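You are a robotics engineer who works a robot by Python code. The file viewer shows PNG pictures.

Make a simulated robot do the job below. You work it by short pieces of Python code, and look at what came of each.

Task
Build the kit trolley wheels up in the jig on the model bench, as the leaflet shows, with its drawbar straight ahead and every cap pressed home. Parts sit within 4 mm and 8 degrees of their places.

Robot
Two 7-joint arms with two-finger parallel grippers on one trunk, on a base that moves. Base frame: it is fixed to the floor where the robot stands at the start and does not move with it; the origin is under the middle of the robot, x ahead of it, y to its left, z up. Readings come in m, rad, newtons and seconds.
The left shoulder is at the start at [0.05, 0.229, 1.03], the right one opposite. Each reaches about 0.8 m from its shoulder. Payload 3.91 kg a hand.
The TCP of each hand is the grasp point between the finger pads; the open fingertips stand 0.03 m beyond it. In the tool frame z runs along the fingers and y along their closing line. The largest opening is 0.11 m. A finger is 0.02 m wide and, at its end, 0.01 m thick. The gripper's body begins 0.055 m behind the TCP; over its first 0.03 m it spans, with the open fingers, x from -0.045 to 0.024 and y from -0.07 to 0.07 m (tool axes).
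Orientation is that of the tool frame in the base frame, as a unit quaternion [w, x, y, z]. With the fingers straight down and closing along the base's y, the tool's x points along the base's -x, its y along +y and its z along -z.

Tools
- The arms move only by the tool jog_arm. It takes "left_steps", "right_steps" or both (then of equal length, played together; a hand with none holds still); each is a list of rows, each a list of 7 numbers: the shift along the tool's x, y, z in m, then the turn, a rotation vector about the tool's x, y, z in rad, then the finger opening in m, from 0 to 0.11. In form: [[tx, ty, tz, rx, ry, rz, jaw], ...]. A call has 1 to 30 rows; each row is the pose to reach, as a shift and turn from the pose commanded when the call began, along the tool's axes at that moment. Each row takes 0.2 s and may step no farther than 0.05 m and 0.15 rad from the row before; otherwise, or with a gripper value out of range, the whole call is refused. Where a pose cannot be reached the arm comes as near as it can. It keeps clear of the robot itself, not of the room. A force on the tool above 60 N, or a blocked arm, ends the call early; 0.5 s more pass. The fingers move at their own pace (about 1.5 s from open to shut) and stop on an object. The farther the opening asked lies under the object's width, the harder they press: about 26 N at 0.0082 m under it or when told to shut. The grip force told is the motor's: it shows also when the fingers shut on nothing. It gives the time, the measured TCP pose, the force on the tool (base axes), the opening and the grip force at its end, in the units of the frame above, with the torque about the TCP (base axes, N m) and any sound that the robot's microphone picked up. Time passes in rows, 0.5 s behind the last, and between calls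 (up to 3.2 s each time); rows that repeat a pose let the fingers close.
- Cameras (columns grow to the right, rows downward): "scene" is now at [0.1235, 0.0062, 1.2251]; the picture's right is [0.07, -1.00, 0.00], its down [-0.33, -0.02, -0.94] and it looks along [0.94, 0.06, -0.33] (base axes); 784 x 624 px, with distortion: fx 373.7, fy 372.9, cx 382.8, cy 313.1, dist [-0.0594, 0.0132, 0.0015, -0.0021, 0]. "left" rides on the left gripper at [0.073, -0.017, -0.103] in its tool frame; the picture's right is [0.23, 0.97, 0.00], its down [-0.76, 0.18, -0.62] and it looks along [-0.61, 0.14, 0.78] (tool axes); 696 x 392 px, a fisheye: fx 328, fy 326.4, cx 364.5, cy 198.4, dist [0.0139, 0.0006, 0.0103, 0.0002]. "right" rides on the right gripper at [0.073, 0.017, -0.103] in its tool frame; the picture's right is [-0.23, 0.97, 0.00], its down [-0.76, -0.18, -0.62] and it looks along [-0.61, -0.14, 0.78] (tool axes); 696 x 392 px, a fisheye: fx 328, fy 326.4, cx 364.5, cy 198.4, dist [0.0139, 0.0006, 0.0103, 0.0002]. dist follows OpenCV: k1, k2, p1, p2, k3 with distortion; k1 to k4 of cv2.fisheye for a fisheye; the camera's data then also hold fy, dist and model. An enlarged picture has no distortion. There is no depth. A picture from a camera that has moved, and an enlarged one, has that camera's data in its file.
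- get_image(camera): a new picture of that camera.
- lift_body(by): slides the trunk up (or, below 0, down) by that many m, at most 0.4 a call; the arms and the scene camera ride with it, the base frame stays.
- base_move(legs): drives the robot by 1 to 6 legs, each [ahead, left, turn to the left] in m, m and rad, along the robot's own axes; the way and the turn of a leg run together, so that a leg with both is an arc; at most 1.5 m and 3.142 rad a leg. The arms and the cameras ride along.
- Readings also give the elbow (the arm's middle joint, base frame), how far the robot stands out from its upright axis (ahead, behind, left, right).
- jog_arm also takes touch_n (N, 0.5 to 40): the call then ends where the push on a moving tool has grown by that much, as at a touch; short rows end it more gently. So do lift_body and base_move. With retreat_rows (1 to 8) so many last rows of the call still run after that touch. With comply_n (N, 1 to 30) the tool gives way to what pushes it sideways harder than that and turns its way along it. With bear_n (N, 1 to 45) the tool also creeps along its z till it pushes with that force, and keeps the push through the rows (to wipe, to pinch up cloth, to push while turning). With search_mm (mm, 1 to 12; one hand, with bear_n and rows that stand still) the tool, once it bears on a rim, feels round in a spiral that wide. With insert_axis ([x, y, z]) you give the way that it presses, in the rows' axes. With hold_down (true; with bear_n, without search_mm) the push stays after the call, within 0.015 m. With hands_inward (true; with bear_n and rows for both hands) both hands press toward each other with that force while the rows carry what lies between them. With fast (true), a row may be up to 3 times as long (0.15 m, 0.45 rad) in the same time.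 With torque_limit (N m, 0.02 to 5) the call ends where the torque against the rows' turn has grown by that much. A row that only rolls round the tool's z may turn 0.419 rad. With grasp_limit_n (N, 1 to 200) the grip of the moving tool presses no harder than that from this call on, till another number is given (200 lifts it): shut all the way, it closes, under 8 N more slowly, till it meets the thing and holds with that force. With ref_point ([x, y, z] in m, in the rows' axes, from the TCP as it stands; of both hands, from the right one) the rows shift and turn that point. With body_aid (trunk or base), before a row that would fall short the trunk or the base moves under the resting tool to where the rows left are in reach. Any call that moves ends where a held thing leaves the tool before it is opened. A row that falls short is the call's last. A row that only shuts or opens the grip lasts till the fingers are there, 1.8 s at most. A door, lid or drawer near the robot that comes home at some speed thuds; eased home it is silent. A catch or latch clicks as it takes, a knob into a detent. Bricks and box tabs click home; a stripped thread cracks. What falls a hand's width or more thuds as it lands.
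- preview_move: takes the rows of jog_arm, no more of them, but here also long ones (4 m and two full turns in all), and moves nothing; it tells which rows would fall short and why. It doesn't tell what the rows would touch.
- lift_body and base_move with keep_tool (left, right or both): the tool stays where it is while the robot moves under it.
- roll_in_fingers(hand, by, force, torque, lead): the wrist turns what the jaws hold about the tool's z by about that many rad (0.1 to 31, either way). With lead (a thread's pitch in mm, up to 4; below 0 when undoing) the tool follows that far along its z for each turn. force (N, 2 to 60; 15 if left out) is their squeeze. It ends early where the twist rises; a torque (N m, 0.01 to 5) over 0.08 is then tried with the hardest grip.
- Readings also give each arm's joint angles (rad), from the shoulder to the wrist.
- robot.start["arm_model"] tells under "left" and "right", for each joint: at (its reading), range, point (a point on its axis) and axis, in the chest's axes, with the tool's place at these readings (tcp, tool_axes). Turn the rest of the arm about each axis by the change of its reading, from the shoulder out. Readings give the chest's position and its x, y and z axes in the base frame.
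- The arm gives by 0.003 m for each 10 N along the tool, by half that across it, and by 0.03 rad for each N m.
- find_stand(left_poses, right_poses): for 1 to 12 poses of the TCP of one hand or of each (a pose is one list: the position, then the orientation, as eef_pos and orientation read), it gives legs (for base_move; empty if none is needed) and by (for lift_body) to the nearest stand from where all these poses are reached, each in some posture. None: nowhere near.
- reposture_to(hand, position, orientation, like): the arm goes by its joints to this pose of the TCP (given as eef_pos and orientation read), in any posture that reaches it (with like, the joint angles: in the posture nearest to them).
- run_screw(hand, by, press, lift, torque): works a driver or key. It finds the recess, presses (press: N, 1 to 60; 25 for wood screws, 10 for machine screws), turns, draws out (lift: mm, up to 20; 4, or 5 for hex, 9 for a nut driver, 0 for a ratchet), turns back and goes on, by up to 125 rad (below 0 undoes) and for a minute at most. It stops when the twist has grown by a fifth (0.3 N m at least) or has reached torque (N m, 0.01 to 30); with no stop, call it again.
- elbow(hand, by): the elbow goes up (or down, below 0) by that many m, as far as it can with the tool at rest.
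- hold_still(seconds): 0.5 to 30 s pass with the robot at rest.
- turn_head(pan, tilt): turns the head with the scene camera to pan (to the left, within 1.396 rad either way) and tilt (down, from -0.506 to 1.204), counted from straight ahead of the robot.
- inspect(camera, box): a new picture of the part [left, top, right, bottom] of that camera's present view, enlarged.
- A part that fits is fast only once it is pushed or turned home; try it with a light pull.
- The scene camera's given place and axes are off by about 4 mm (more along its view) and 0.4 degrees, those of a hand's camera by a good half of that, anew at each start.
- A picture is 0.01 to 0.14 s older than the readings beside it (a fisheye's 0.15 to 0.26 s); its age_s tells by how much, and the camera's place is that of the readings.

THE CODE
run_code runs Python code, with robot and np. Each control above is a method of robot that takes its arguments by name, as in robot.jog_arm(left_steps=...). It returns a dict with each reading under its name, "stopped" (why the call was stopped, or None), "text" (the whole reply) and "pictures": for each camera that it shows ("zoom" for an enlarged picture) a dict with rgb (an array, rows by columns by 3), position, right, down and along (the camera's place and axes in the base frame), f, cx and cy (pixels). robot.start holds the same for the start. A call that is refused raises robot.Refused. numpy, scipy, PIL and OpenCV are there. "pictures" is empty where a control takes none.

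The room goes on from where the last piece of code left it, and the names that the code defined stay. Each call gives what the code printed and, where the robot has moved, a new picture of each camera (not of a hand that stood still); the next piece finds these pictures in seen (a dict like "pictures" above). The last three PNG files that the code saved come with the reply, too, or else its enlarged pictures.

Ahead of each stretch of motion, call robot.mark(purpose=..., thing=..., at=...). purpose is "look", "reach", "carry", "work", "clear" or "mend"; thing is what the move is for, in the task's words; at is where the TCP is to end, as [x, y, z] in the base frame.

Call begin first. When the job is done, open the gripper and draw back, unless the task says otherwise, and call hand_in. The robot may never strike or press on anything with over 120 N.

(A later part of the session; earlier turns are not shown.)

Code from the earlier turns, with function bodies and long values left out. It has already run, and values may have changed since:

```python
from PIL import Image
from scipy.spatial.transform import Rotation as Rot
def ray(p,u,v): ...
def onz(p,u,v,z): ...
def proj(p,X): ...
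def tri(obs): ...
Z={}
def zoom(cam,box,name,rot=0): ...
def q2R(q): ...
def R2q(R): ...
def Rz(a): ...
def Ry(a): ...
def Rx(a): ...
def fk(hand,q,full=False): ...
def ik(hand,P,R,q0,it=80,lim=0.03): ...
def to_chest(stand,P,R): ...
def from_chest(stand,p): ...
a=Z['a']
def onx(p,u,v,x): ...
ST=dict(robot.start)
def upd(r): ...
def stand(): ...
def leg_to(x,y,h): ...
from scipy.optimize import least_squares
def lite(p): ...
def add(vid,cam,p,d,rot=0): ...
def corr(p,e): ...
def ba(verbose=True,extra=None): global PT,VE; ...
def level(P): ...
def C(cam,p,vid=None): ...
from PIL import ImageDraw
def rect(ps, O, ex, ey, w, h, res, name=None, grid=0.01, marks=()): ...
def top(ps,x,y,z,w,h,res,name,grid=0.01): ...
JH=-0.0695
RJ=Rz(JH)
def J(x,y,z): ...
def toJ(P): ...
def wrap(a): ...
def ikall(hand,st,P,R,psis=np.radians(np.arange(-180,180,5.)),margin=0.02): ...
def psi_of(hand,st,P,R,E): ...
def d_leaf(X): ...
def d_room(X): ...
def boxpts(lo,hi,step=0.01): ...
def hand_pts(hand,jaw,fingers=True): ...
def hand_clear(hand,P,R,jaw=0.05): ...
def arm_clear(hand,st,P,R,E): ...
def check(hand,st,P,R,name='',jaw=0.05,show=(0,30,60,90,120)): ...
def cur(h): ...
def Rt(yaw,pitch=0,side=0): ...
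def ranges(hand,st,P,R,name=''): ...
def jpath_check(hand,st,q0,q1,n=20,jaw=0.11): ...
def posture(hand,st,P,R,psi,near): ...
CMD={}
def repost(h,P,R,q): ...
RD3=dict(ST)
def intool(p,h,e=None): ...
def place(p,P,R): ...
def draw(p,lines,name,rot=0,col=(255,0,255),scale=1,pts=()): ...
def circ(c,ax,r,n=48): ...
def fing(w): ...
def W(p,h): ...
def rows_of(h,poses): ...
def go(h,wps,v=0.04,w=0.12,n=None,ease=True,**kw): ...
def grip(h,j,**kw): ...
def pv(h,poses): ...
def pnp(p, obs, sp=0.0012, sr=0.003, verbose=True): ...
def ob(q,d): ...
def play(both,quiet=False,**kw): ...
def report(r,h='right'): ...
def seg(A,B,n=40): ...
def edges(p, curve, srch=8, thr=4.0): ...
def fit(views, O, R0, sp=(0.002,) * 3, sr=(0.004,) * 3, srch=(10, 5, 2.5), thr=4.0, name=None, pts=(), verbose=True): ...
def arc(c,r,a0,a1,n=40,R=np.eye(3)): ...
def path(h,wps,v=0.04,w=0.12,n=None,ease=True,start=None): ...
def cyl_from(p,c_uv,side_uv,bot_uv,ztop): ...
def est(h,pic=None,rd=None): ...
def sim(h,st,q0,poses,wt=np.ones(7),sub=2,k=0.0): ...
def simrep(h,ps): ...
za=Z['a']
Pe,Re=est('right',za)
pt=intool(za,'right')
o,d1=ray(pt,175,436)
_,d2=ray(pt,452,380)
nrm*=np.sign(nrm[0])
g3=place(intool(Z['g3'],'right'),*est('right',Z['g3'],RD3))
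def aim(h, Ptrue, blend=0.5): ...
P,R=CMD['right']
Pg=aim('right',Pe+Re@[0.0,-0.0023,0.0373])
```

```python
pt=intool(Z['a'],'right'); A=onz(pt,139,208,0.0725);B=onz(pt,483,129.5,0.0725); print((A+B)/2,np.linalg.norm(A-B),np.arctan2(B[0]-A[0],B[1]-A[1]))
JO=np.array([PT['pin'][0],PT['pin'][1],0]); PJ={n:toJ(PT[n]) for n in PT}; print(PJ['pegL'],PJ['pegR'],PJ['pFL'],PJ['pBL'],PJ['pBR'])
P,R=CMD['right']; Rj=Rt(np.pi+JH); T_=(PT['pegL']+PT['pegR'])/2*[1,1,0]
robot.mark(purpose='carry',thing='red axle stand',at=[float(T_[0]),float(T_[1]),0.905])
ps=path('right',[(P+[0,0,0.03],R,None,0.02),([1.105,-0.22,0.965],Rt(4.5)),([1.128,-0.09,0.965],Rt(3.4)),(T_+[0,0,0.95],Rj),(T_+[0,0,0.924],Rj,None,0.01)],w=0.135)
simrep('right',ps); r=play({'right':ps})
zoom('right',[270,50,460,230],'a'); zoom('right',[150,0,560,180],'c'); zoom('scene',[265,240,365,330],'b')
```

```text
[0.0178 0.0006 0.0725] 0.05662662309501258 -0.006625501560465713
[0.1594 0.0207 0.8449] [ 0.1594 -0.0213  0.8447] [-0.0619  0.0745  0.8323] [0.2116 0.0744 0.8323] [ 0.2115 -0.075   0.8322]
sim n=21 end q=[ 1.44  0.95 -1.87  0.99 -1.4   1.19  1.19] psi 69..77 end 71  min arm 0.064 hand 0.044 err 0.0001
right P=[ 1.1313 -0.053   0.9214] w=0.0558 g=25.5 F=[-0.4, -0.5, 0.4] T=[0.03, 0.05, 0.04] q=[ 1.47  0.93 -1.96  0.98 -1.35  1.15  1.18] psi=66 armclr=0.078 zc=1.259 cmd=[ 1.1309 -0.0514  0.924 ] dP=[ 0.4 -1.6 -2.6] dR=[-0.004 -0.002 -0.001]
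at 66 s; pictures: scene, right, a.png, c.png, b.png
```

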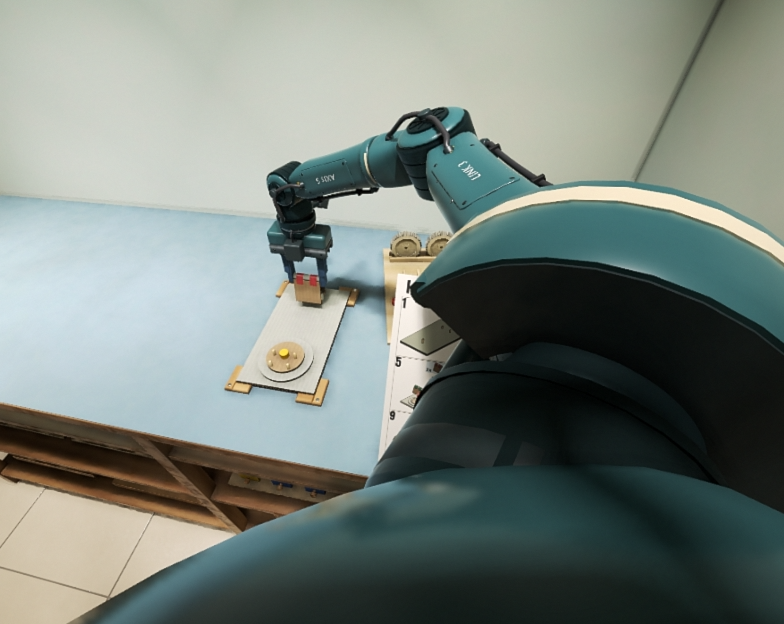

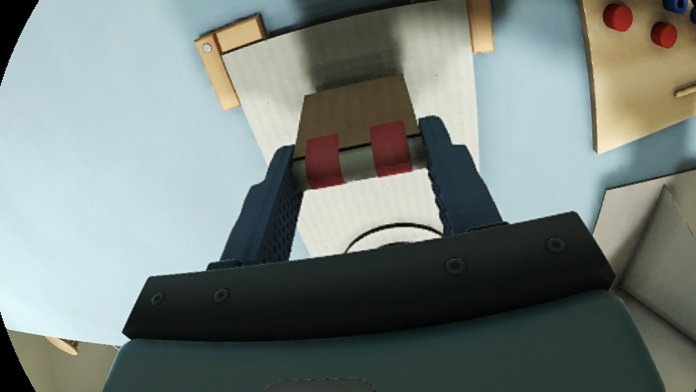

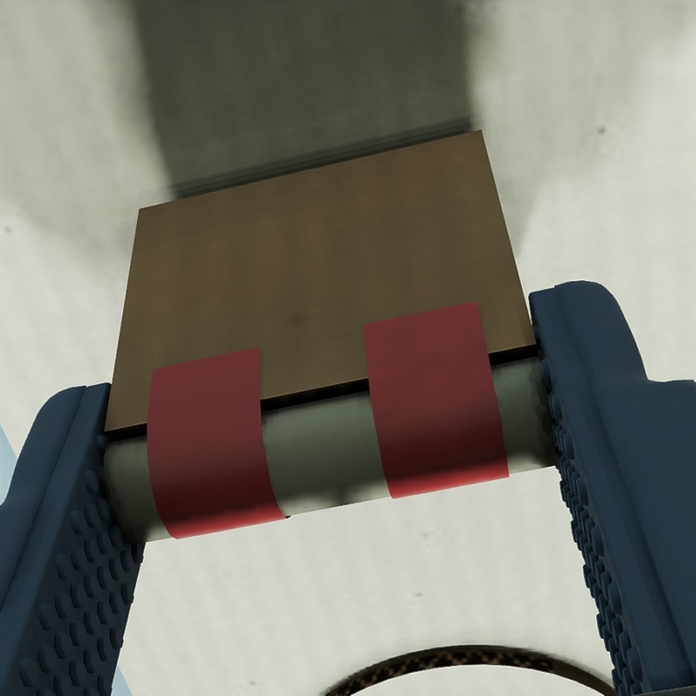

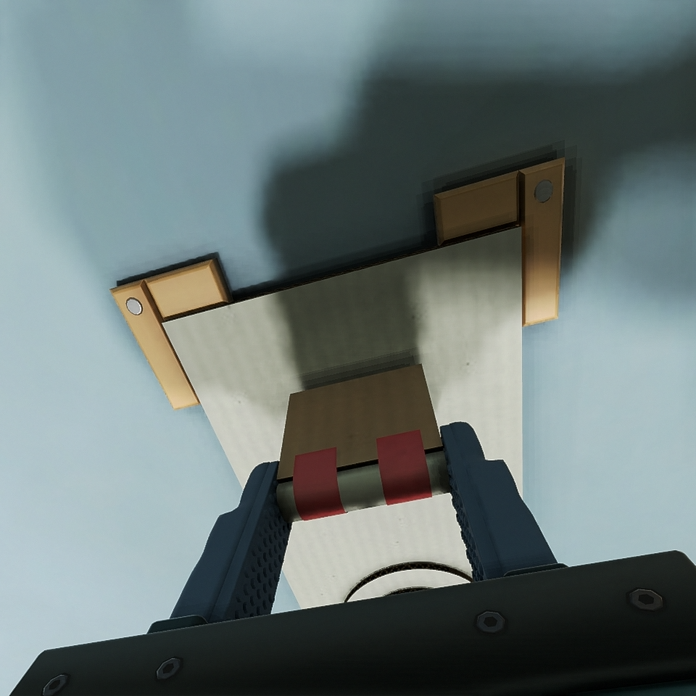

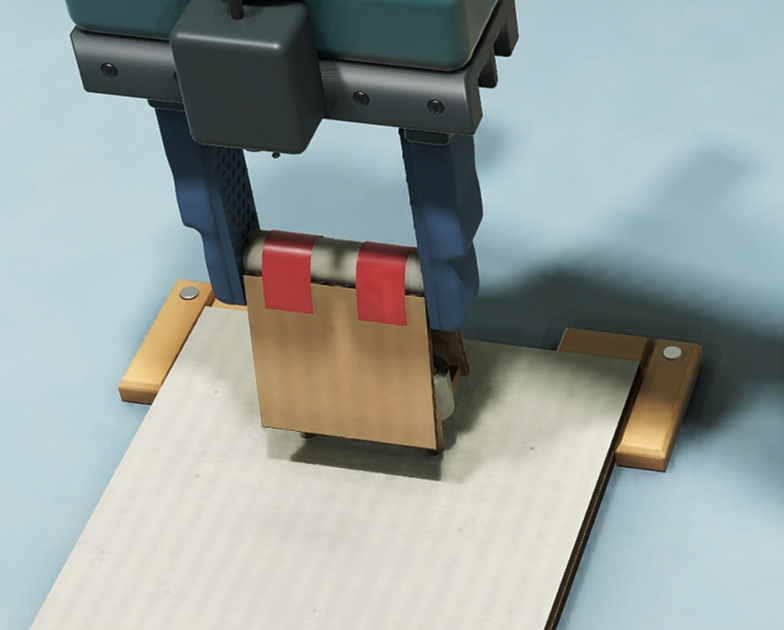

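```python
def plate_curves():
    return [seg(PJ['pFL'],PJ['pBL'],110),seg(PJ['pFR'],PJ['pBR'],110),seg(PJ['pFL'],PJ['pFR'],60),seg(PJ['pBL'],PJ['pBR'],60)]
def camfit(pw,pts={},curves=None,at=(0.08,0,0.84),sp=.0015,sr=.003,name=None,srch=(8,4,2)):
    # returns a function that puts any enlargement of this moment into the map's frame
    at=np.array(at,float); O0=JO+RJ@at
    cs=plate_curves() if curves is None else curves
    P_=[(pw,(PJ[n] if isinstance(n,str) else np.array(n))-at,u,v) for n,(u,v) in pts.items()]
    O,R_=fit([(pw,[c-at for c in cs])],O0,RJ,sp=(sp,)*3,sr=(sr,)*3,pts=P_,name=name,srch=srch)
    Rc=RJ@R_.T
    def f(q):
        t=dict(q); t['position']=O0+Rc@(pw['position']-O)
        for k in('right','down','along'): t[k]=Rc@pw[k]
        return t
    return f
def tool_from(f,h):
    p=f({}); c=intool({},h)
    R=np.stack([p['right'],p['down'],p['along']],1)@np.stack([c['right'],c['down'],c['along']],1).T
    return p['position']-R@c['position'],R
fh=camfit(W(Z['c'],'right'),dict(sBL=(135,306.5),sBR=(543.5,191),pBL=(163,322),pBR=(521,226.5)),at=(.16,0,.85),name='c')
fs=camfit(C('scene',Z['b']),dict(sBL=(188.5,293),sBR=(672,352),pBL=(206,305.5),pBR=(638.5,360.5)),at=(.16,0,.85),sp=.002,sr=.002,name='b')
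ha,sb=fh(Z['a']),fs(Z['b'])
def standfit(pts,O0,wb=0.018):
    def res(x):
        R_=RJ@Rot.from_rotvec(x[3:6]).as_matrix(); O=O0+RJ@x[:3]
        return np.r_[np.ravel([proj(p,O+R_@(np.array(X)*[x[6],x[7],1]))[0]-[u,v] for p,X,u,v in pts]),x[3:5]/0.005,x[5]/0.02,(x[6]-wb)/0.0003,(x[7]-0.028)/0.0005]
    s=least_squares(res,np.r_[np.zeros(6),wb,0.028],x_scale=1e-3); print('stand offset (jig mm, mrad)',np.round(s.x*1000,2),'res',np.round(s.fun,1)); return s.x
x=standfit([(ha,(1,1,0),139,208),(ha,(1,-1,0),483,129.5),(sb,(-1,1,0),261,426.5),(sb,(-1,-1,0),436,448.5)],T_+[0,0,0.845])
Pt_,Rt__=tool_from(fh,'right'); print(Pt_,toJ(Pt_)-toJ(T_),CMD['right'][0])
```

```text
fit [ 1.26 -0.4  -2.05 -0.29  2.89 -2.85] n 175 med 0.08 in<1px 160
fit [-0.93 -0.36  1.68  1.68  0.97 -1.55] n 146 med 0.06 in<1px 139
stand offset (jig mm, mrad) [-1.06 -1.77  7.41 -2.35  0.52 -4.22 18.24 28.02] res [-0.2  0.  -0.4  0.3  0.5 -0.7  0.9  0.7 -0.5  0.1 -0.2  0.8  0. ]
[ 1.1293 -0.0522  0.9231] [-0.0016 -0.0009  0.9231] [ 1.1309 -0.0514  0.924 ]
at 66 s; pictures: c.png, b.png
```

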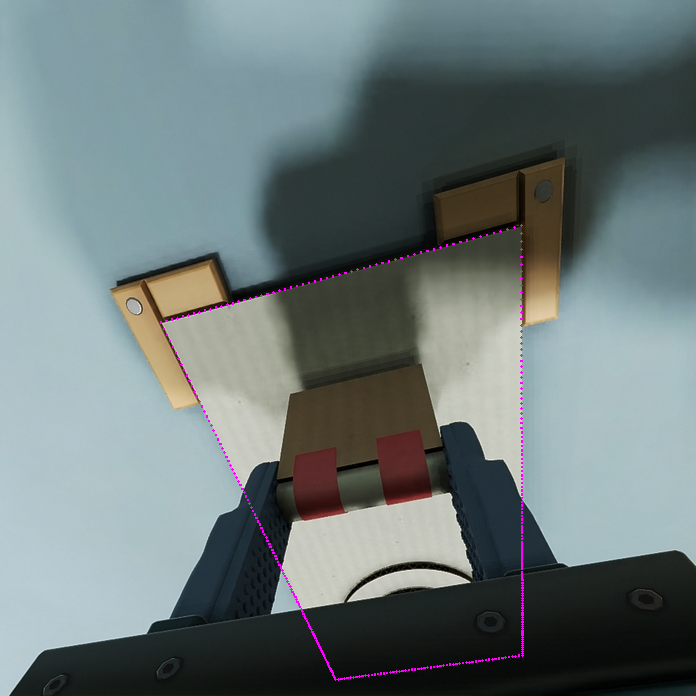

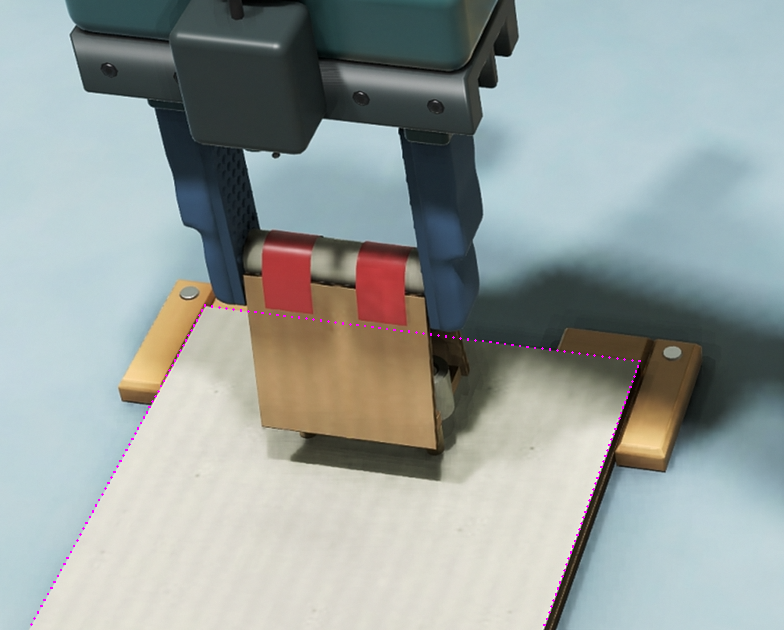

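```python
P,R=CMD['right']; R1=Rz(0.003)@R; P1=P+RJ@[0.0009,0.0014,0]
r=go('right',[(P1+[0,0,-0.004],R1,None,0.002),(P1+[0,0,-0.018],R1,None,0.003),(P1+[0,0,-0.030],R1,None,0.0015)],ease=False,touch_n=18)
zoom('right',[270,50,460,230],'a'); zoom('scene',[275,260,355,330],'b')
```

```text
right P=[ 1.1316 -0.0494  0.9043] w=0.0558 g=25.4 F=[0.3, -2.5, 3.5] T=[-0.02, 0.12, 0.01] q=[ 1.42  0.9  -1.95  0.91 -1.33  1.13  1.15] psi=65 armclr=0.066 zc=1.259 cmd=[ 1.1319 -0.0501  0.9043] dP=[-0.3  0.7  0. ] dR=[-0.002 -0.002 -0.002]
    heard: snap | stopped in row 15 (right hand): the force on the tool changed by as much as was asked; the commanded pose now lies on the row's line, as far along as the tool got
at 69 s; pictures: scene, right, a.png, b.png
```

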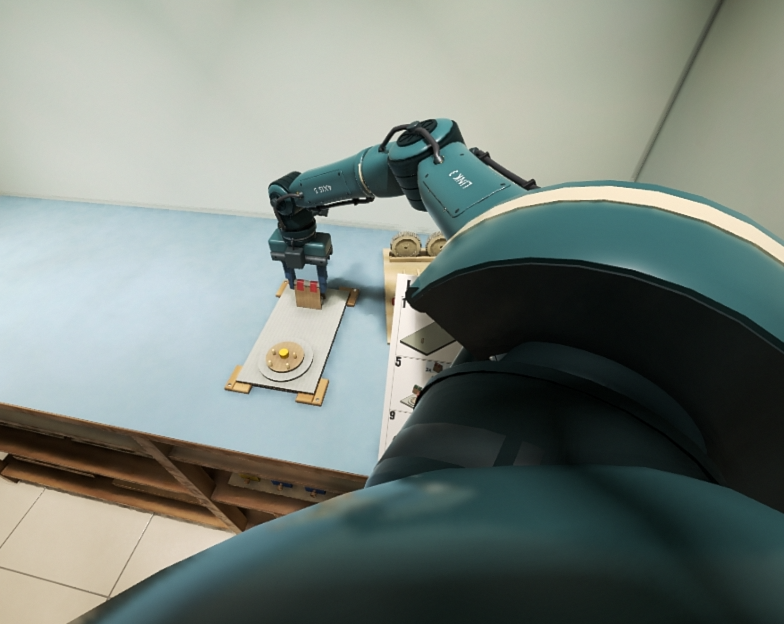

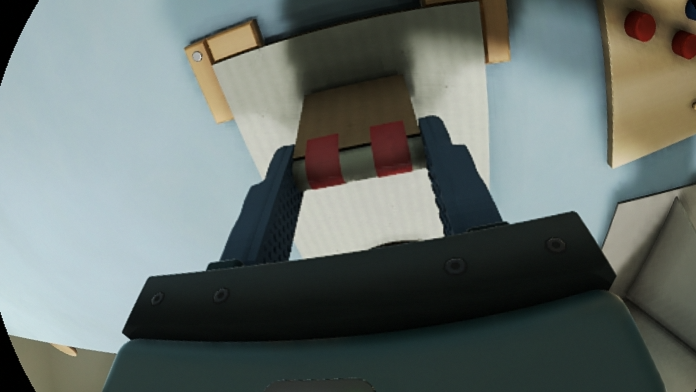

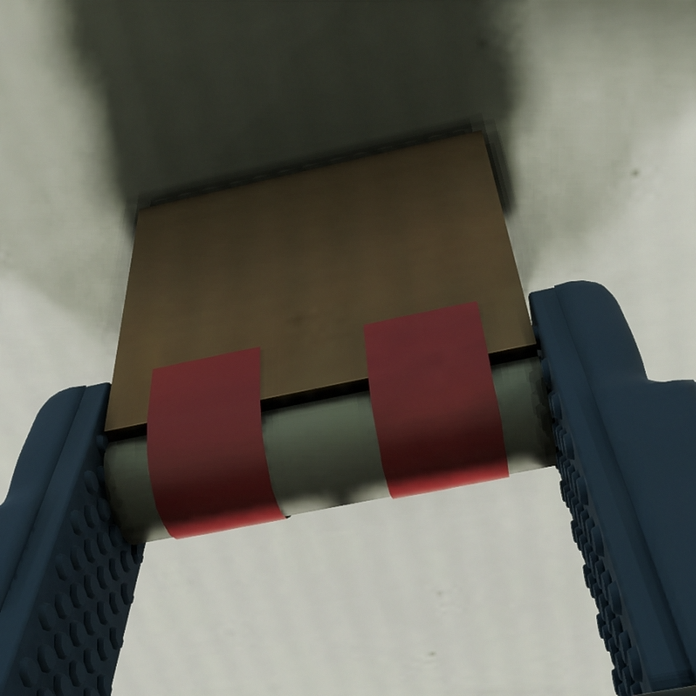

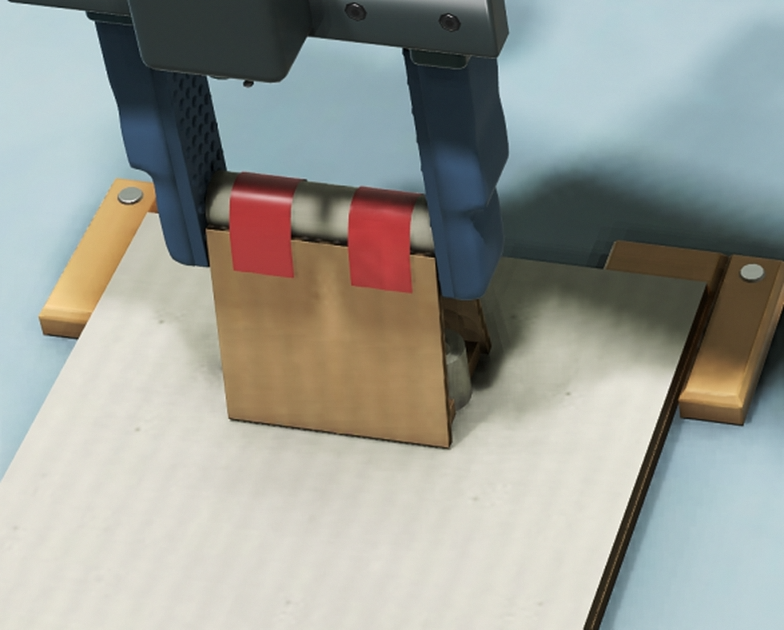

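```python
P,R=CMD['right']
robot.mark(purpose='clear',thing='red axle stand',at=[float(P[0]),float(P[1]),0.945])
r=grip('right',0.068,quiet=True)
GS=np.array([1.1592,-0.4023]); Rg=Rt(0.5*np.pi+0.305)
robot.mark(purpose='reach',thing='green axle stand',at=[1.1592,-0.4023,0.888])
ps=path('right',[(P+[0,0,0.035],R,0.068,0.025),([1.14,-0.11,0.96],Rt(2.9),0.072),([1.157,-0.35,0.96],Rt(2.0),0.076),([*GS,0.945],Rg,0.076),([*GS,0.925],Rg,0.076,0.012)],w=0.135)
simrep('right',ps); r=play({'right':ps}); RD8=dict(ST)
zoom('right',[260,30,480,230],'a'); zoom('right',[150,0,560,200],'c8')
```

```text
sim n=15 end q=[ 1.64  1.84 -2.09  1.4  -1.51  1.12  1.93] psi 67..76 end 70  min arm 0.073 hand 0.105 err 0.0001
right P=[ 1.1607 -0.4025  0.9228] w=0.0757 g=0.1 F=[0.6, -0.3, -0.6] T=[0.03, 0.01, 0.03] q=[ 1.59  1.82 -2.06  1.39 -1.48  1.1   1.92] psi=69 armclr=0.078 zc=1.256 cmd=[ 1.1592 -0.4023  0.925 ] dP=[ 1.5 -0.2 -2.2] dR=[ 0.002 -0.001 -0.001]
at 74 s; pictures: scene, right, a.png, c8.png
```

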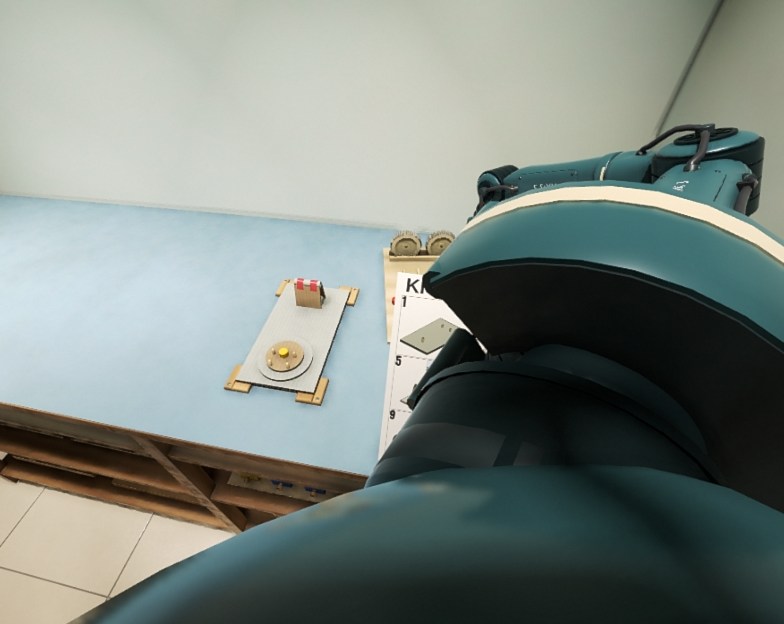

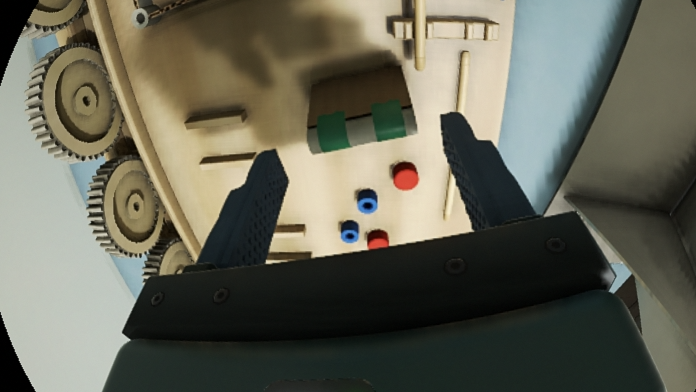

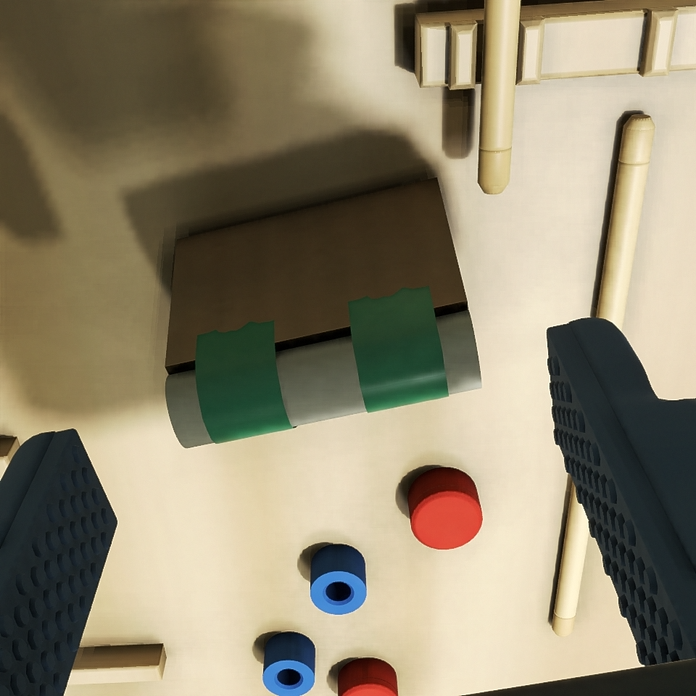

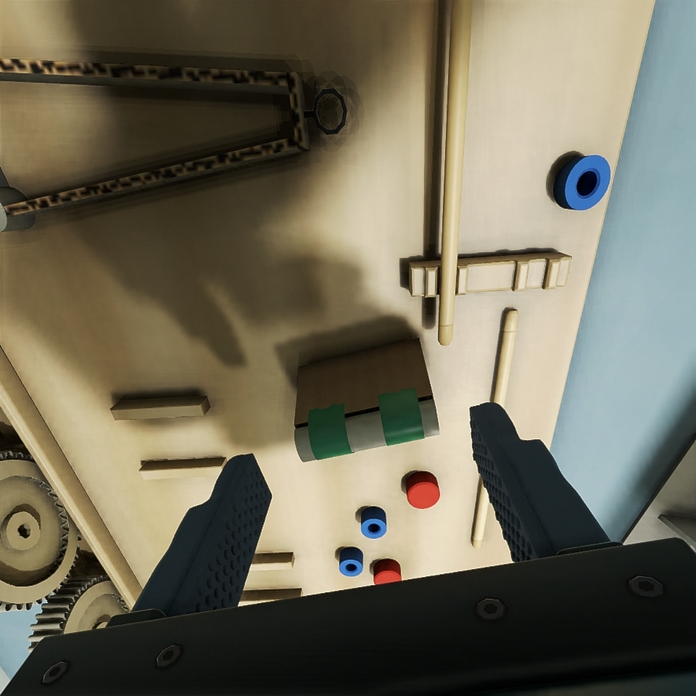

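```python
za=Z['a']; Z['g8']=za; pt=intool(za,'right'); Pe,Re=est('right',za); print(Pe)
add('r8','right',za,dict(grnB4=(176,239),grnB3=(437,179),cap3=(447,519),blue2=(338,592),blue1=(288.5,677),ax1L=(493,191),ax2R=(639,117),ax2L=(561,632)))
add('r8','right',Z['c8'],dict(blue3=(588,181),dbT1=(309,153),dbT2=(303,72)))
zb__=Pe[2]-0.8288; A=onz(pt,176,239,zb__);B=onz(pt,437,179,zb__); m=(A+B)/2; print(m,np.linalg.norm(A-B),np.arctan2(B[0]-A[0],B[1]-A[1]))
P,R=CMD['right']; seen['right']=za
Pg=aim('right',Pe+Re@[m[0]-0.0182,m[1]-0.0004,Pe[2]-0.8885]); print(Pg)
r=go('right',[(Pg,R,0.070)],v=0.015)
r=grip('right',0.046)
zoom('right',[270,50,460,230],'a')
```

```text
[ 1.1607 -0.4026  0.9228]
[0.0165 0.0012 0.094 ] 0.056490068434502716 -0.00899823522604513
[ 1.1587 -0.401   0.8896]
right P=[ 1.1577 -0.4009  0.8873] w=0.0702 g=0.1 F=[-0.5, 0.5, 0.3] T=[-0.03, 0.03, -0.03] q=[ 1.56  1.76 -2.17  1.34 -1.4   0.97  1.91] psi=60 armclr=0.075 zc=1.256 cmd=[ 1.1587 -0.401   0.8896] dP=[-1.   0.1 -2.3] dR=[ 0.004 -0.001  0.002]
right P=[ 1.1576 -0.4009  0.8873] w=0.0559 g=24.6 F=[0.9, 0.6, -0.7] T=[0.0, -0.03, 0.01] q=[ 1.56  1.76 -2.17  1.34 -1.4   0.97  1.91] psi=60 armclr=0.075 zc=1.256 cmd=[ 1.1587 -0.401   0.8896] dP=[-1.1  0.1 -2.3] dR=[ 0.004 -0.001  0.002]
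at 76 s; pictures: scene, right, a.png
```

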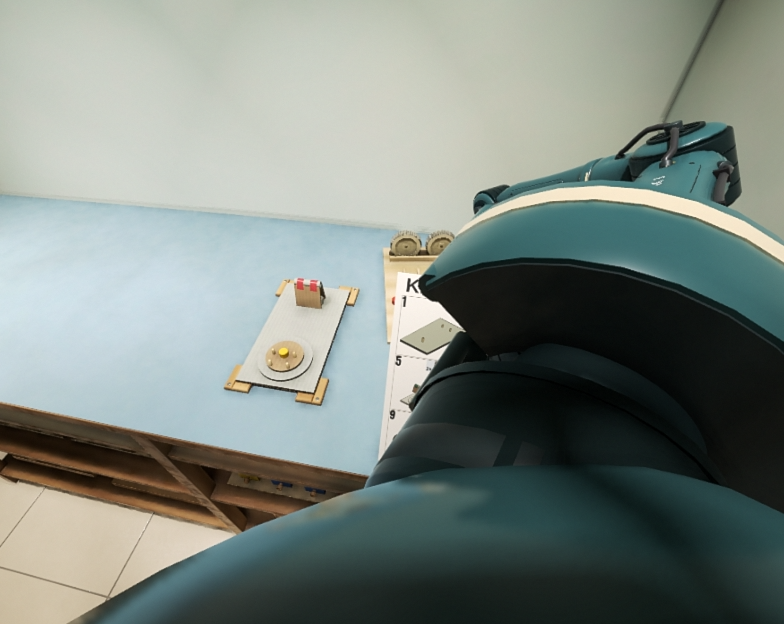

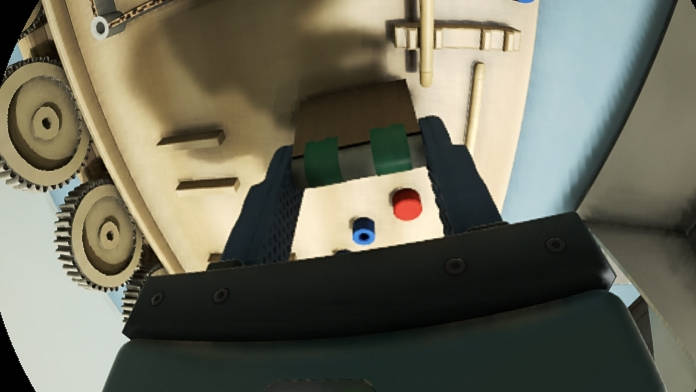

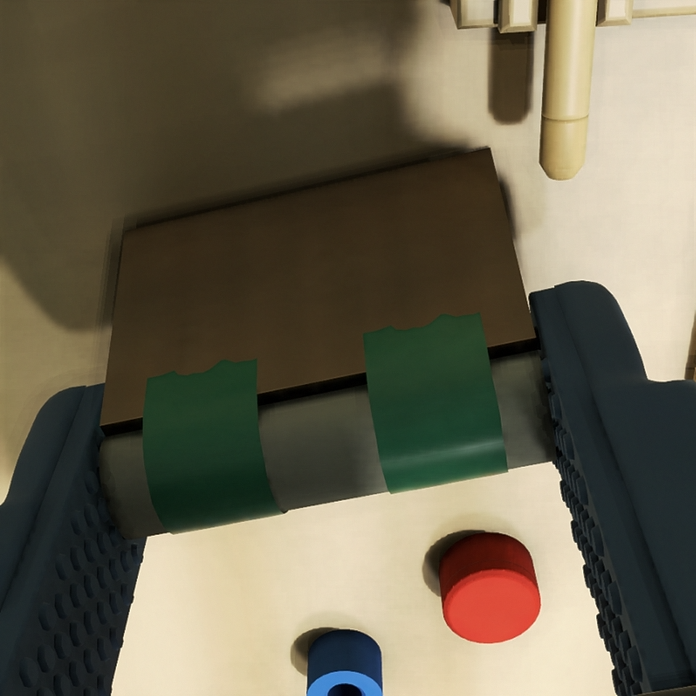

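```python
pt=intool(Z['a'],'right'); A=onz(pt,122.5,230,0.0587);B=onz(pt,490,147.5,0.0587); print((A+B)/2,np.linalg.norm(A-B),np.arctan2(B[0]-A[0],B[1]-A[1]))
zoom('scene',[215,270,370,410],'c'); zoom('scene',[250,325,320,385],'b')
fs=camfit(C('scene',Z['c']),at=(.05,0,.85),sp=.002,sr=.002,name='c')
top([fs(Z['b'])],JO[0],JO[1],0.858,0.08,0.08,0.0001,'m1',0.005)
```

```text
[0.0194 0.0006 0.0587] 0.056405944774039374 -0.007786221557400023
fit [-1.01  0.18  2.34  2.29  2.3   1.41] n 323 med 0.05 in<1px 322
at 76 s; pictures: b.png, c.png, m1.png
```

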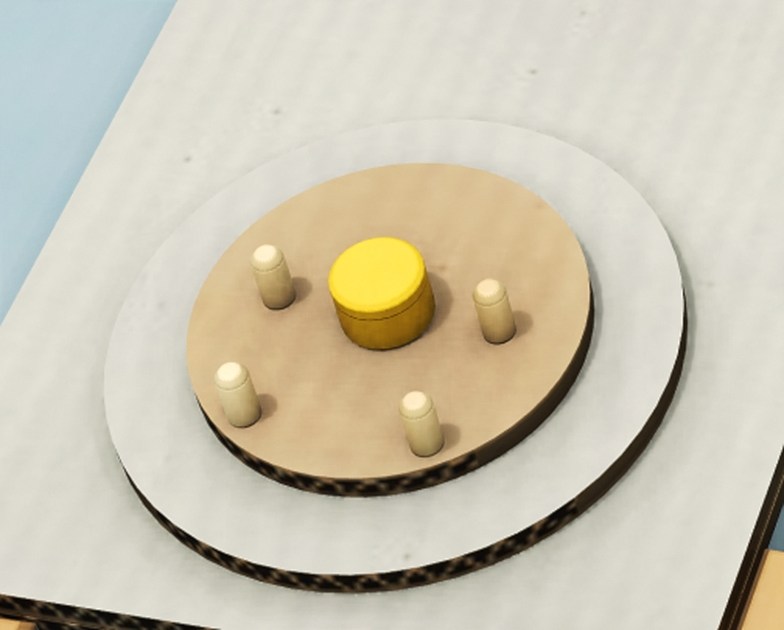

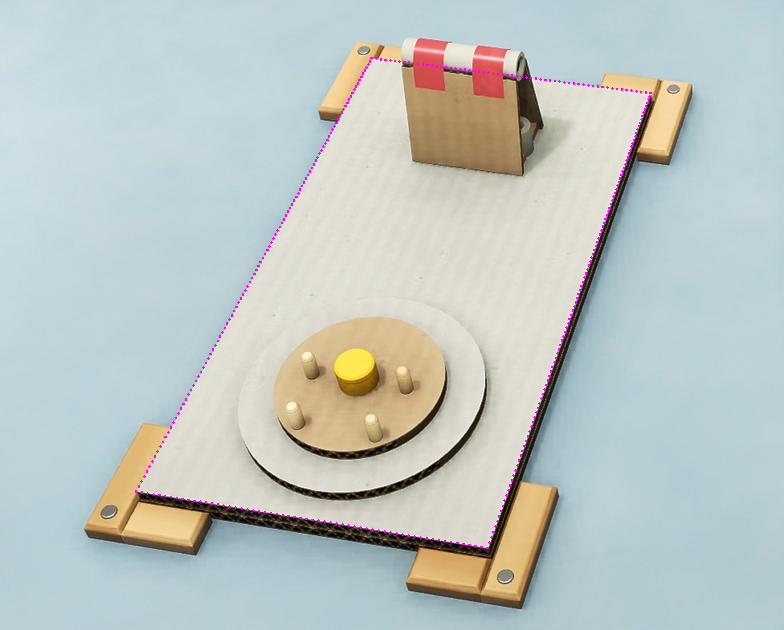

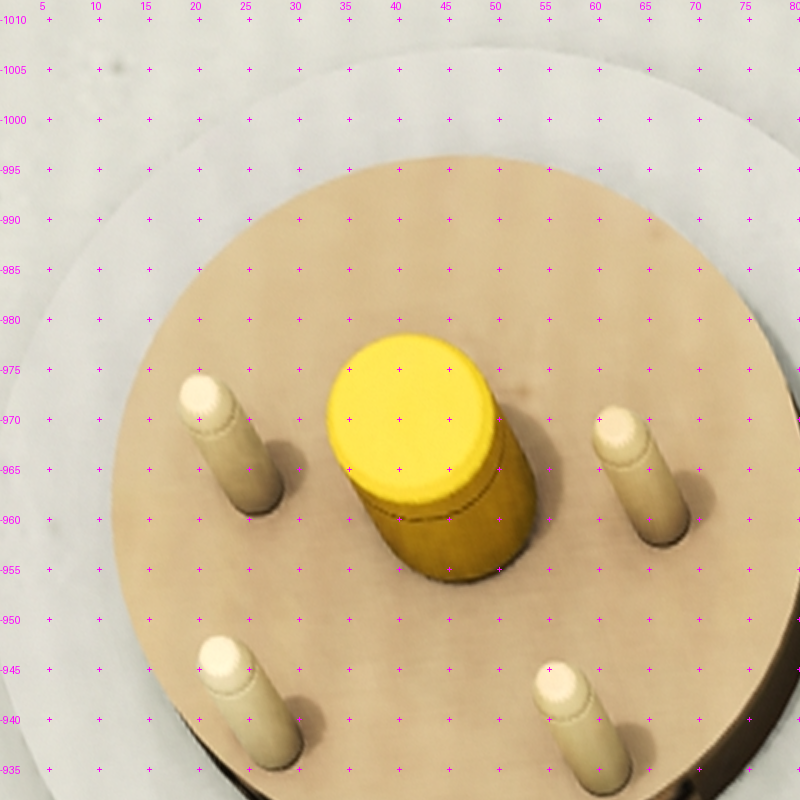

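```python
P,R=CMD['right']; Rj=Rt(np.pi+JH); T_=J(-0.0008,0,0)
robot.mark(purpose='carry',thing='green axle stand',at=[float(T_[0]),float(T_[1]),0.903])
ps=path('right',[(P+[0,0,0.03],R,None,0.02),([1.14,-0.33,0.965],Rt(2.1)),([1.07,-0.15,0.975],Rt(2.6)),([0.99,-0.06,0.96],Rt(3.0)),(T_+[0,0,0.945],Rj),(T_+[0,0,0.9235],Rj,None,0.01)],w=0.135)
simrep('right',ps); r=play({'right':ps})
zoom('right',[270,50,460,230],'a'); zoom('right',[170,0,550,260],'c'); zoom('scene',[215,290,345,410],'b')
```

```text
sim n=17 end q=[ 1.49  1.01 -1.92  1.62 -1.64  1.16  1.81] psi 63..78 end 74  min arm 0.055 hand 0.055 err 0.0000
right P=[ 0.9715 -0.04    0.9219] w=0.0559 g=24.2 F=[-0.2, 0.0, -1.0] T=[0.0, 0.04, -0.03] q=[ 1.47  1.   -1.92  1.6  -1.65  1.15  1.8 ] psi=75 armclr=0.055 zc=1.262 cmd=[ 0.9711 -0.04    0.9235] dP=[ 0.4 -0.  -1.6] dR=[-0.002  0.    -0.001]
at 79 s; pictures: scene, right, a.png, c.png, b.png
```

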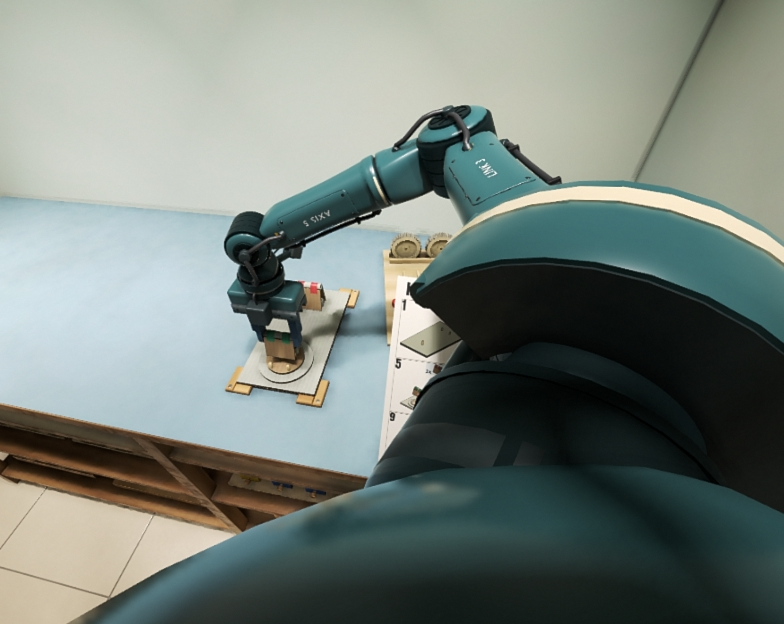

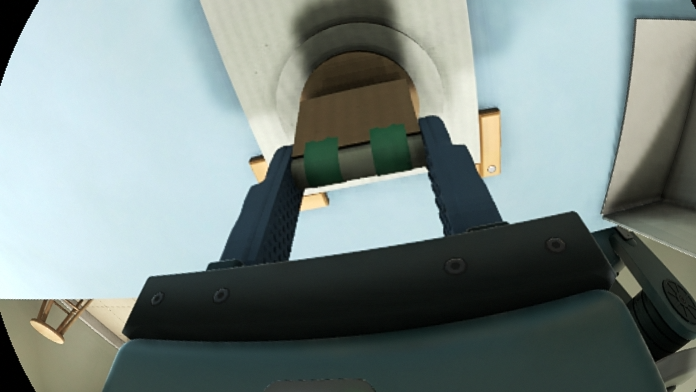

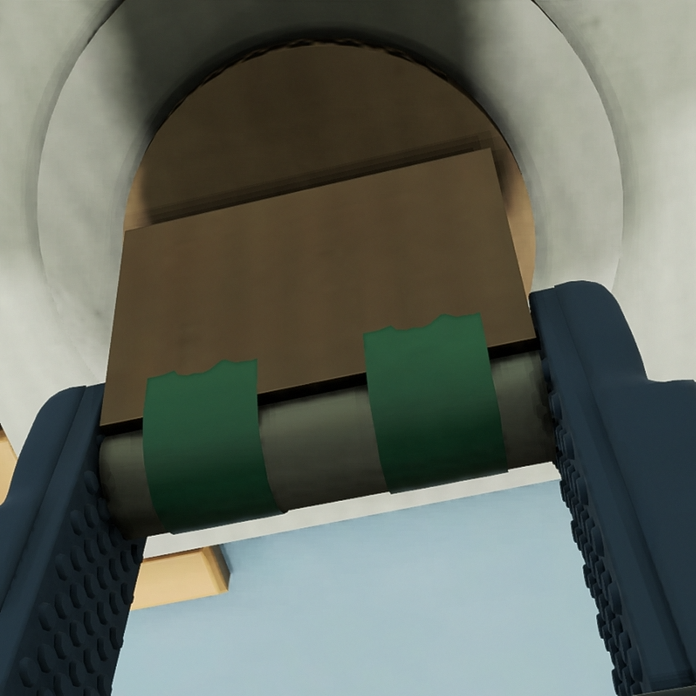

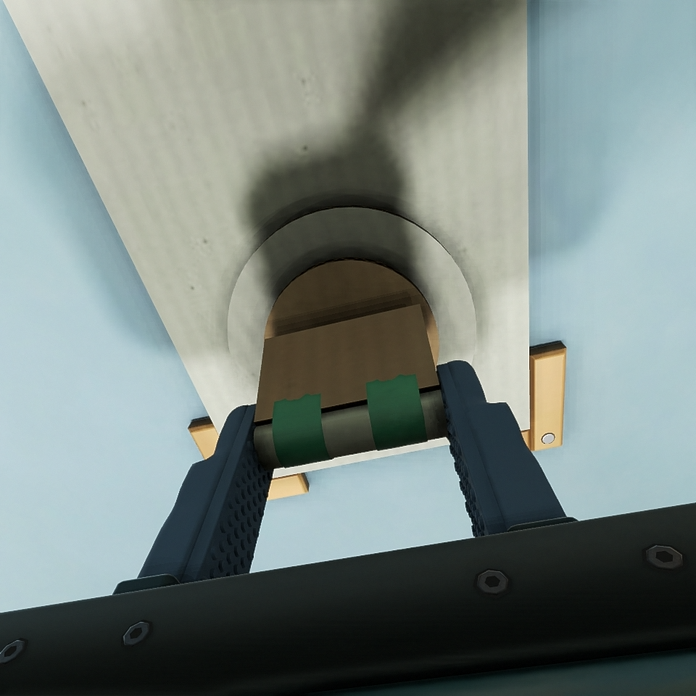

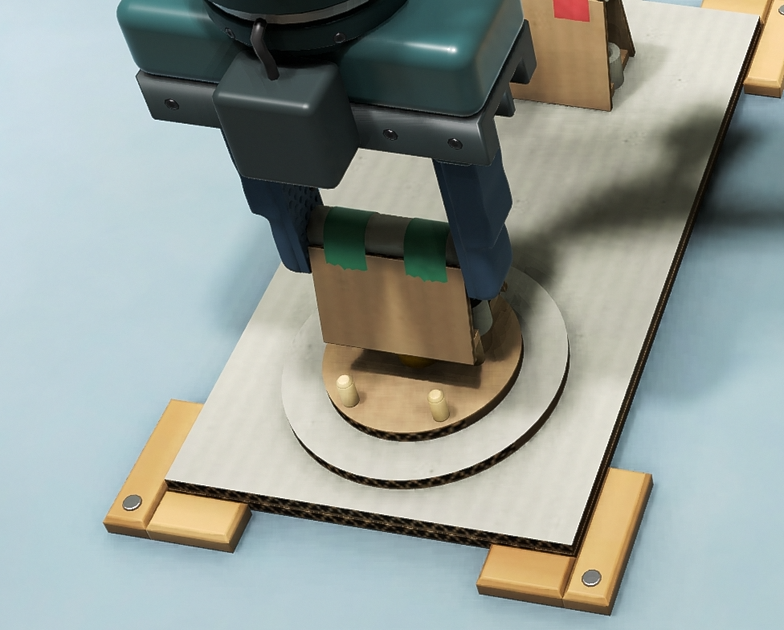

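```python
fh=camfit(W(Z['c'],'right'),dict(sFR=(548,438.5),d2=(207.5,241),d3=(193.5,288.5)) if False else dict(sFR=(548,438.5)),at=(0,0,.85),name='c')
fs=camfit(C('scene',Z['b']),dict(sFL=(131.5,502),sFR=(591.5,578)),at=(0,0,.85),sp=.002,sr=.002,name='b')
ha,sb=fh(Z['a']),fs(Z['b'])
x=standfit([(ha,(1,1,0),123.5,231),(ha,(1,-1,0),491,148),(sb,(-1,1,0),324,342),(sb,(-1,-1,0),473.5,364.5)],J(0,0,0.857),wb=0.0182)
Pt_,Rt__=tool_from(fh,'right'); print(toJ(Pt_),toJ(CMD['right'][0]),toJ(cur('right')[0]))
```

```text
fit [ 4.1   0.26 -0.09 -0.17  3.03  1.62] n 161 med 0.13 in<1px 156
fit [-0.9   0.19  2.4   2.85  1.64  1.36] n 234 med 0.04 in<1px 228
stand offset (jig mm, mrad) [-1.28 -2.12 10.13 -2.61 -1.94 -4.21 17.54 27.55] res [ 0.8  0.5  0.5 -1.3 -2.  -0.2 -1.7  0.1 -0.5 -0.4 -0.2 -2.2 -0.9]
[-0.0046 -0.0007  0.9219] [-0.0008  0.      0.9235] [-0.0004  0.      0.9219]
at 79 s; pictures: c.png, b.png
```

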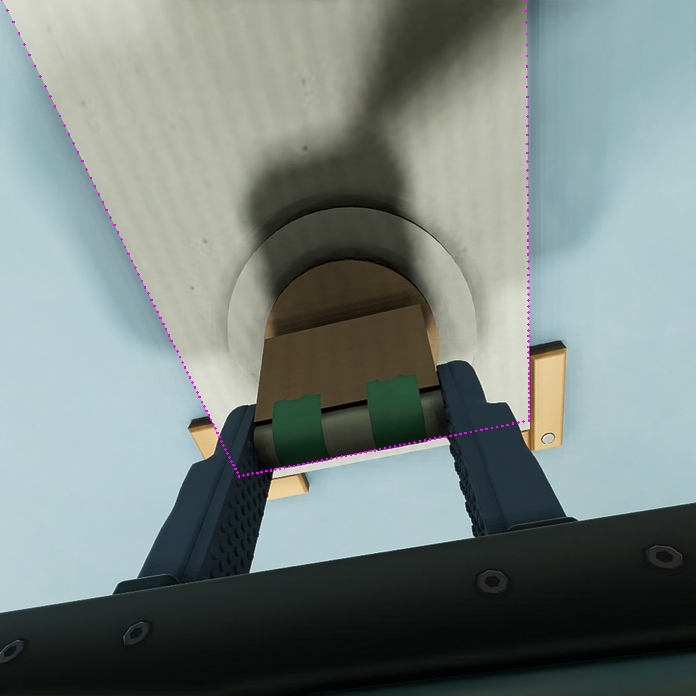

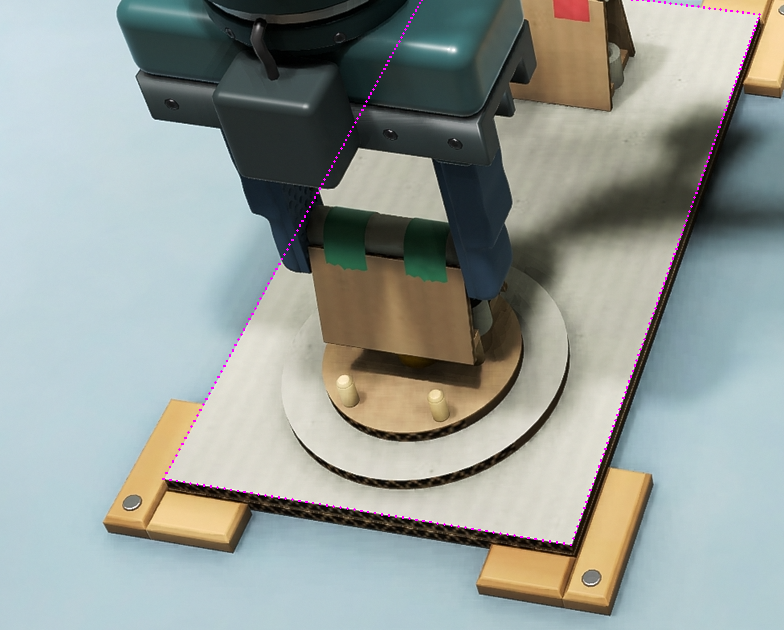

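```python
def fit(views,O,R0,sp=(.002,)*3,sr=(.004,)*3,srch=(10,5,2.5),thr=4.0,name=None,pts=(),verbose=True):
    O=np.array(O,float); pri=np.r_[sp,sr]; x=np.zeros(6)
    def T(x,X): return np.asarray(X)@(Rot.from_rotvec(x[3:]).as_matrix()@R0).T+O+x[:3]
    def rp(x): return np.concatenate([np.zeros(0)]+[2*(proj(p,T(x,[X]))[0]-[u,v]) for p,X,u,v in pts])
    if len(pts): x=least_squares(lambda x:np.r_[rp(x),x/pri],x,x_scale=1e-3).x
    for s_ in srch:
        M=[]
        for p,cs in views:
            for c in cs:
                ok,uv,nn=edges(p,T(x,c),s_,thr)
                if ok.any(): M.append((p,np.asarray(c)[ok],uv[ok],nn[ok]))
        def res(x): return np.concatenate([np.zeros(0)]+[((proj(p,T(x,X))-uv)*nn).sum(1) for p,X,uv,nn in M])
        def full(x):
            e=res(x); c=max(0.7,s_/5); return np.r_[np.sign(e)*c*np.sqrt(np.log1p((e/c)**2)),rp(x),x/pri]
        x=least_squares(full,x,x_scale=1e-3).x
    e=res(x)
    if verbose: print('fit',np.round(x*1000,2),'n',len(e),'med %.2f'%(np.median(np.abs(e)) if len(e) else 0),'in<1px %d'%(np.abs(e)<1).sum(),'pts',np.round(rp(x)/2,1))
    if name:
        for k,(p,cs) in enumerate(views):
            im=Image.fromarray(p['rgb']); d=ImageDraw.Draw(im)
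            for c in cs:
                for u,v in proj(p,T(x,c)): d.ellipse([u-.8,v-.8,u+.8,v+.8],fill=(255,0,255))
            im.save(name+('%d'%k if k else '')+'.png')
    return O+x[:3],Rot.from_rotvec(x[3:]).as_matrix()@R0
fh=camfit(W(Z['c'],'right'),dict(sFR=(548,438.5),pFR=(529,429.5),d3=(207,241)),at=(0,0,.85),name='c',srch=(3,2))
ha=fh(Z['a'])
x=standfit([(ha,(1,1,0),123.5,231),(ha,(1,-1,0),491,148),(sb,(-1,1,0),324,342),(sb,(-1,-1,0),473.5,364.5)],J(0,0,0.857),wb=0.0182)
Pt_,Rt__=tool_from(fh,'right'); print(toJ(Pt_),toJ(CMD['right'][0]),toJ(cur('right')[0]))
for uv in((207,241),(193.5,288.5),(304.5,148)): print(toJ(onz(fh(Z['c']),*uv,0.8323)))
print(PJ['d2'],PJ['d3'])
```

```text
fit [  6.    -6.34  -3.16 -21.11  17.79 -80.46] n 16 med 0.98 in<1px 8 pts [ 0.1 -2.1  2.9 -3.5 -2.6  4.8]
stand offset (jig mm, mrad) [ -3.13   3.42   9.35   9.53 -12.8   87.81  15.38  27.97] res [  6.9  -0.8   2.7  -4.3 -16.    4.   -8.7  -5.9   1.9  -2.6   4.4  -9.4  -0.1]
[-0.0083  0.0035  0.925 ] [-0.0008  0.      0.9235] [-0.0004  0.      0.9219]
[0.0388 0.055  0.8323]
[0.0227 0.0667 0.8323]
[0.0617 0.0113 0.8323]
[0.0517 0.0444 0.8323] [0.0373 0.0567 0.8323]
at 79 s; pictures: c.png
```

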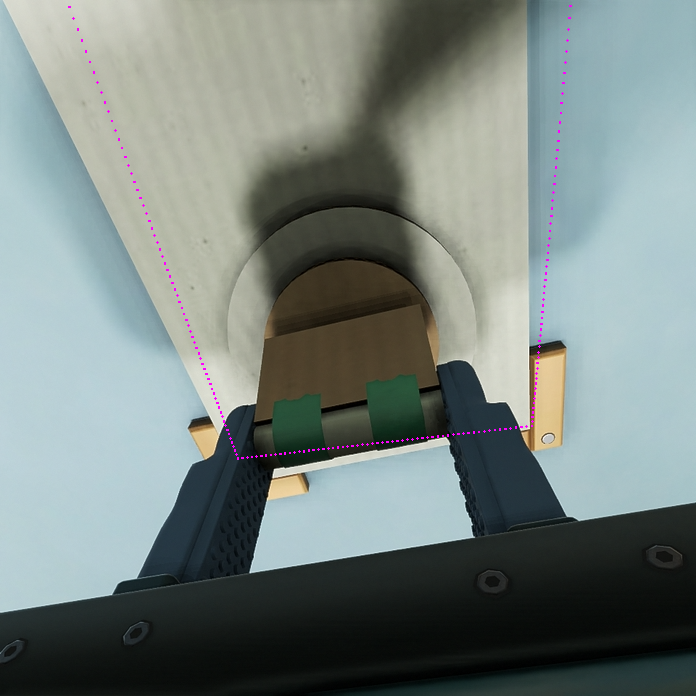

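```python
fh=camfit(W(Z['c'],'right'),dict(sFR=(548,438.5),pFR=(529,429.5),d2=(207,241),d3=(193.5,288.5)),at=(0,0,.85),name='c',srch=(3,2))
ha=fh(Z['a'])
x=standfit([(ha,(1,1,0),123.5,231),(ha,(1,-1,0),491,148),(sb,(-1,1,0),324,342),(sb,(-1,-1,0),473.5,364.5)],J(0,0,0.857),wb=0.0182)
Pt_,Rt__=tool_from(fh,'right'); print(toJ(Pt_),toJ(CMD['right'][0]),toJ(cur('right')[0]))
PJ['d4']=toJ(onz(fh(Z['c']),304.5,148,0.8323)); print(PJ['d4'])
```

```text
fit [-2.08  0.31 -1.71 -2.82  1.61  2.76] n 107 med 0.14 in<1px 105 pts [-1.3 -0.9  0.4 -0.2 -0.4  0.5  0.2 -0.9]
stand offset (jig mm, mrad) [ 2.32 -1.01  6.47 -2.4  -1.57 -8.58 18.37 28.35] res [ 1.  -0.1 -0.7  0.  -1.8 -1.1  1.4  0.3 -0.5 -0.3 -0.4  0.6  0.7]
[ 0.0017 -0.0005  0.9235] [-0.0008  0.      0.9235] [-0.0004  0.      0.9219]
[ 0.0707 -0.0006  0.8323]
at 79 s; pictures: c.png
```

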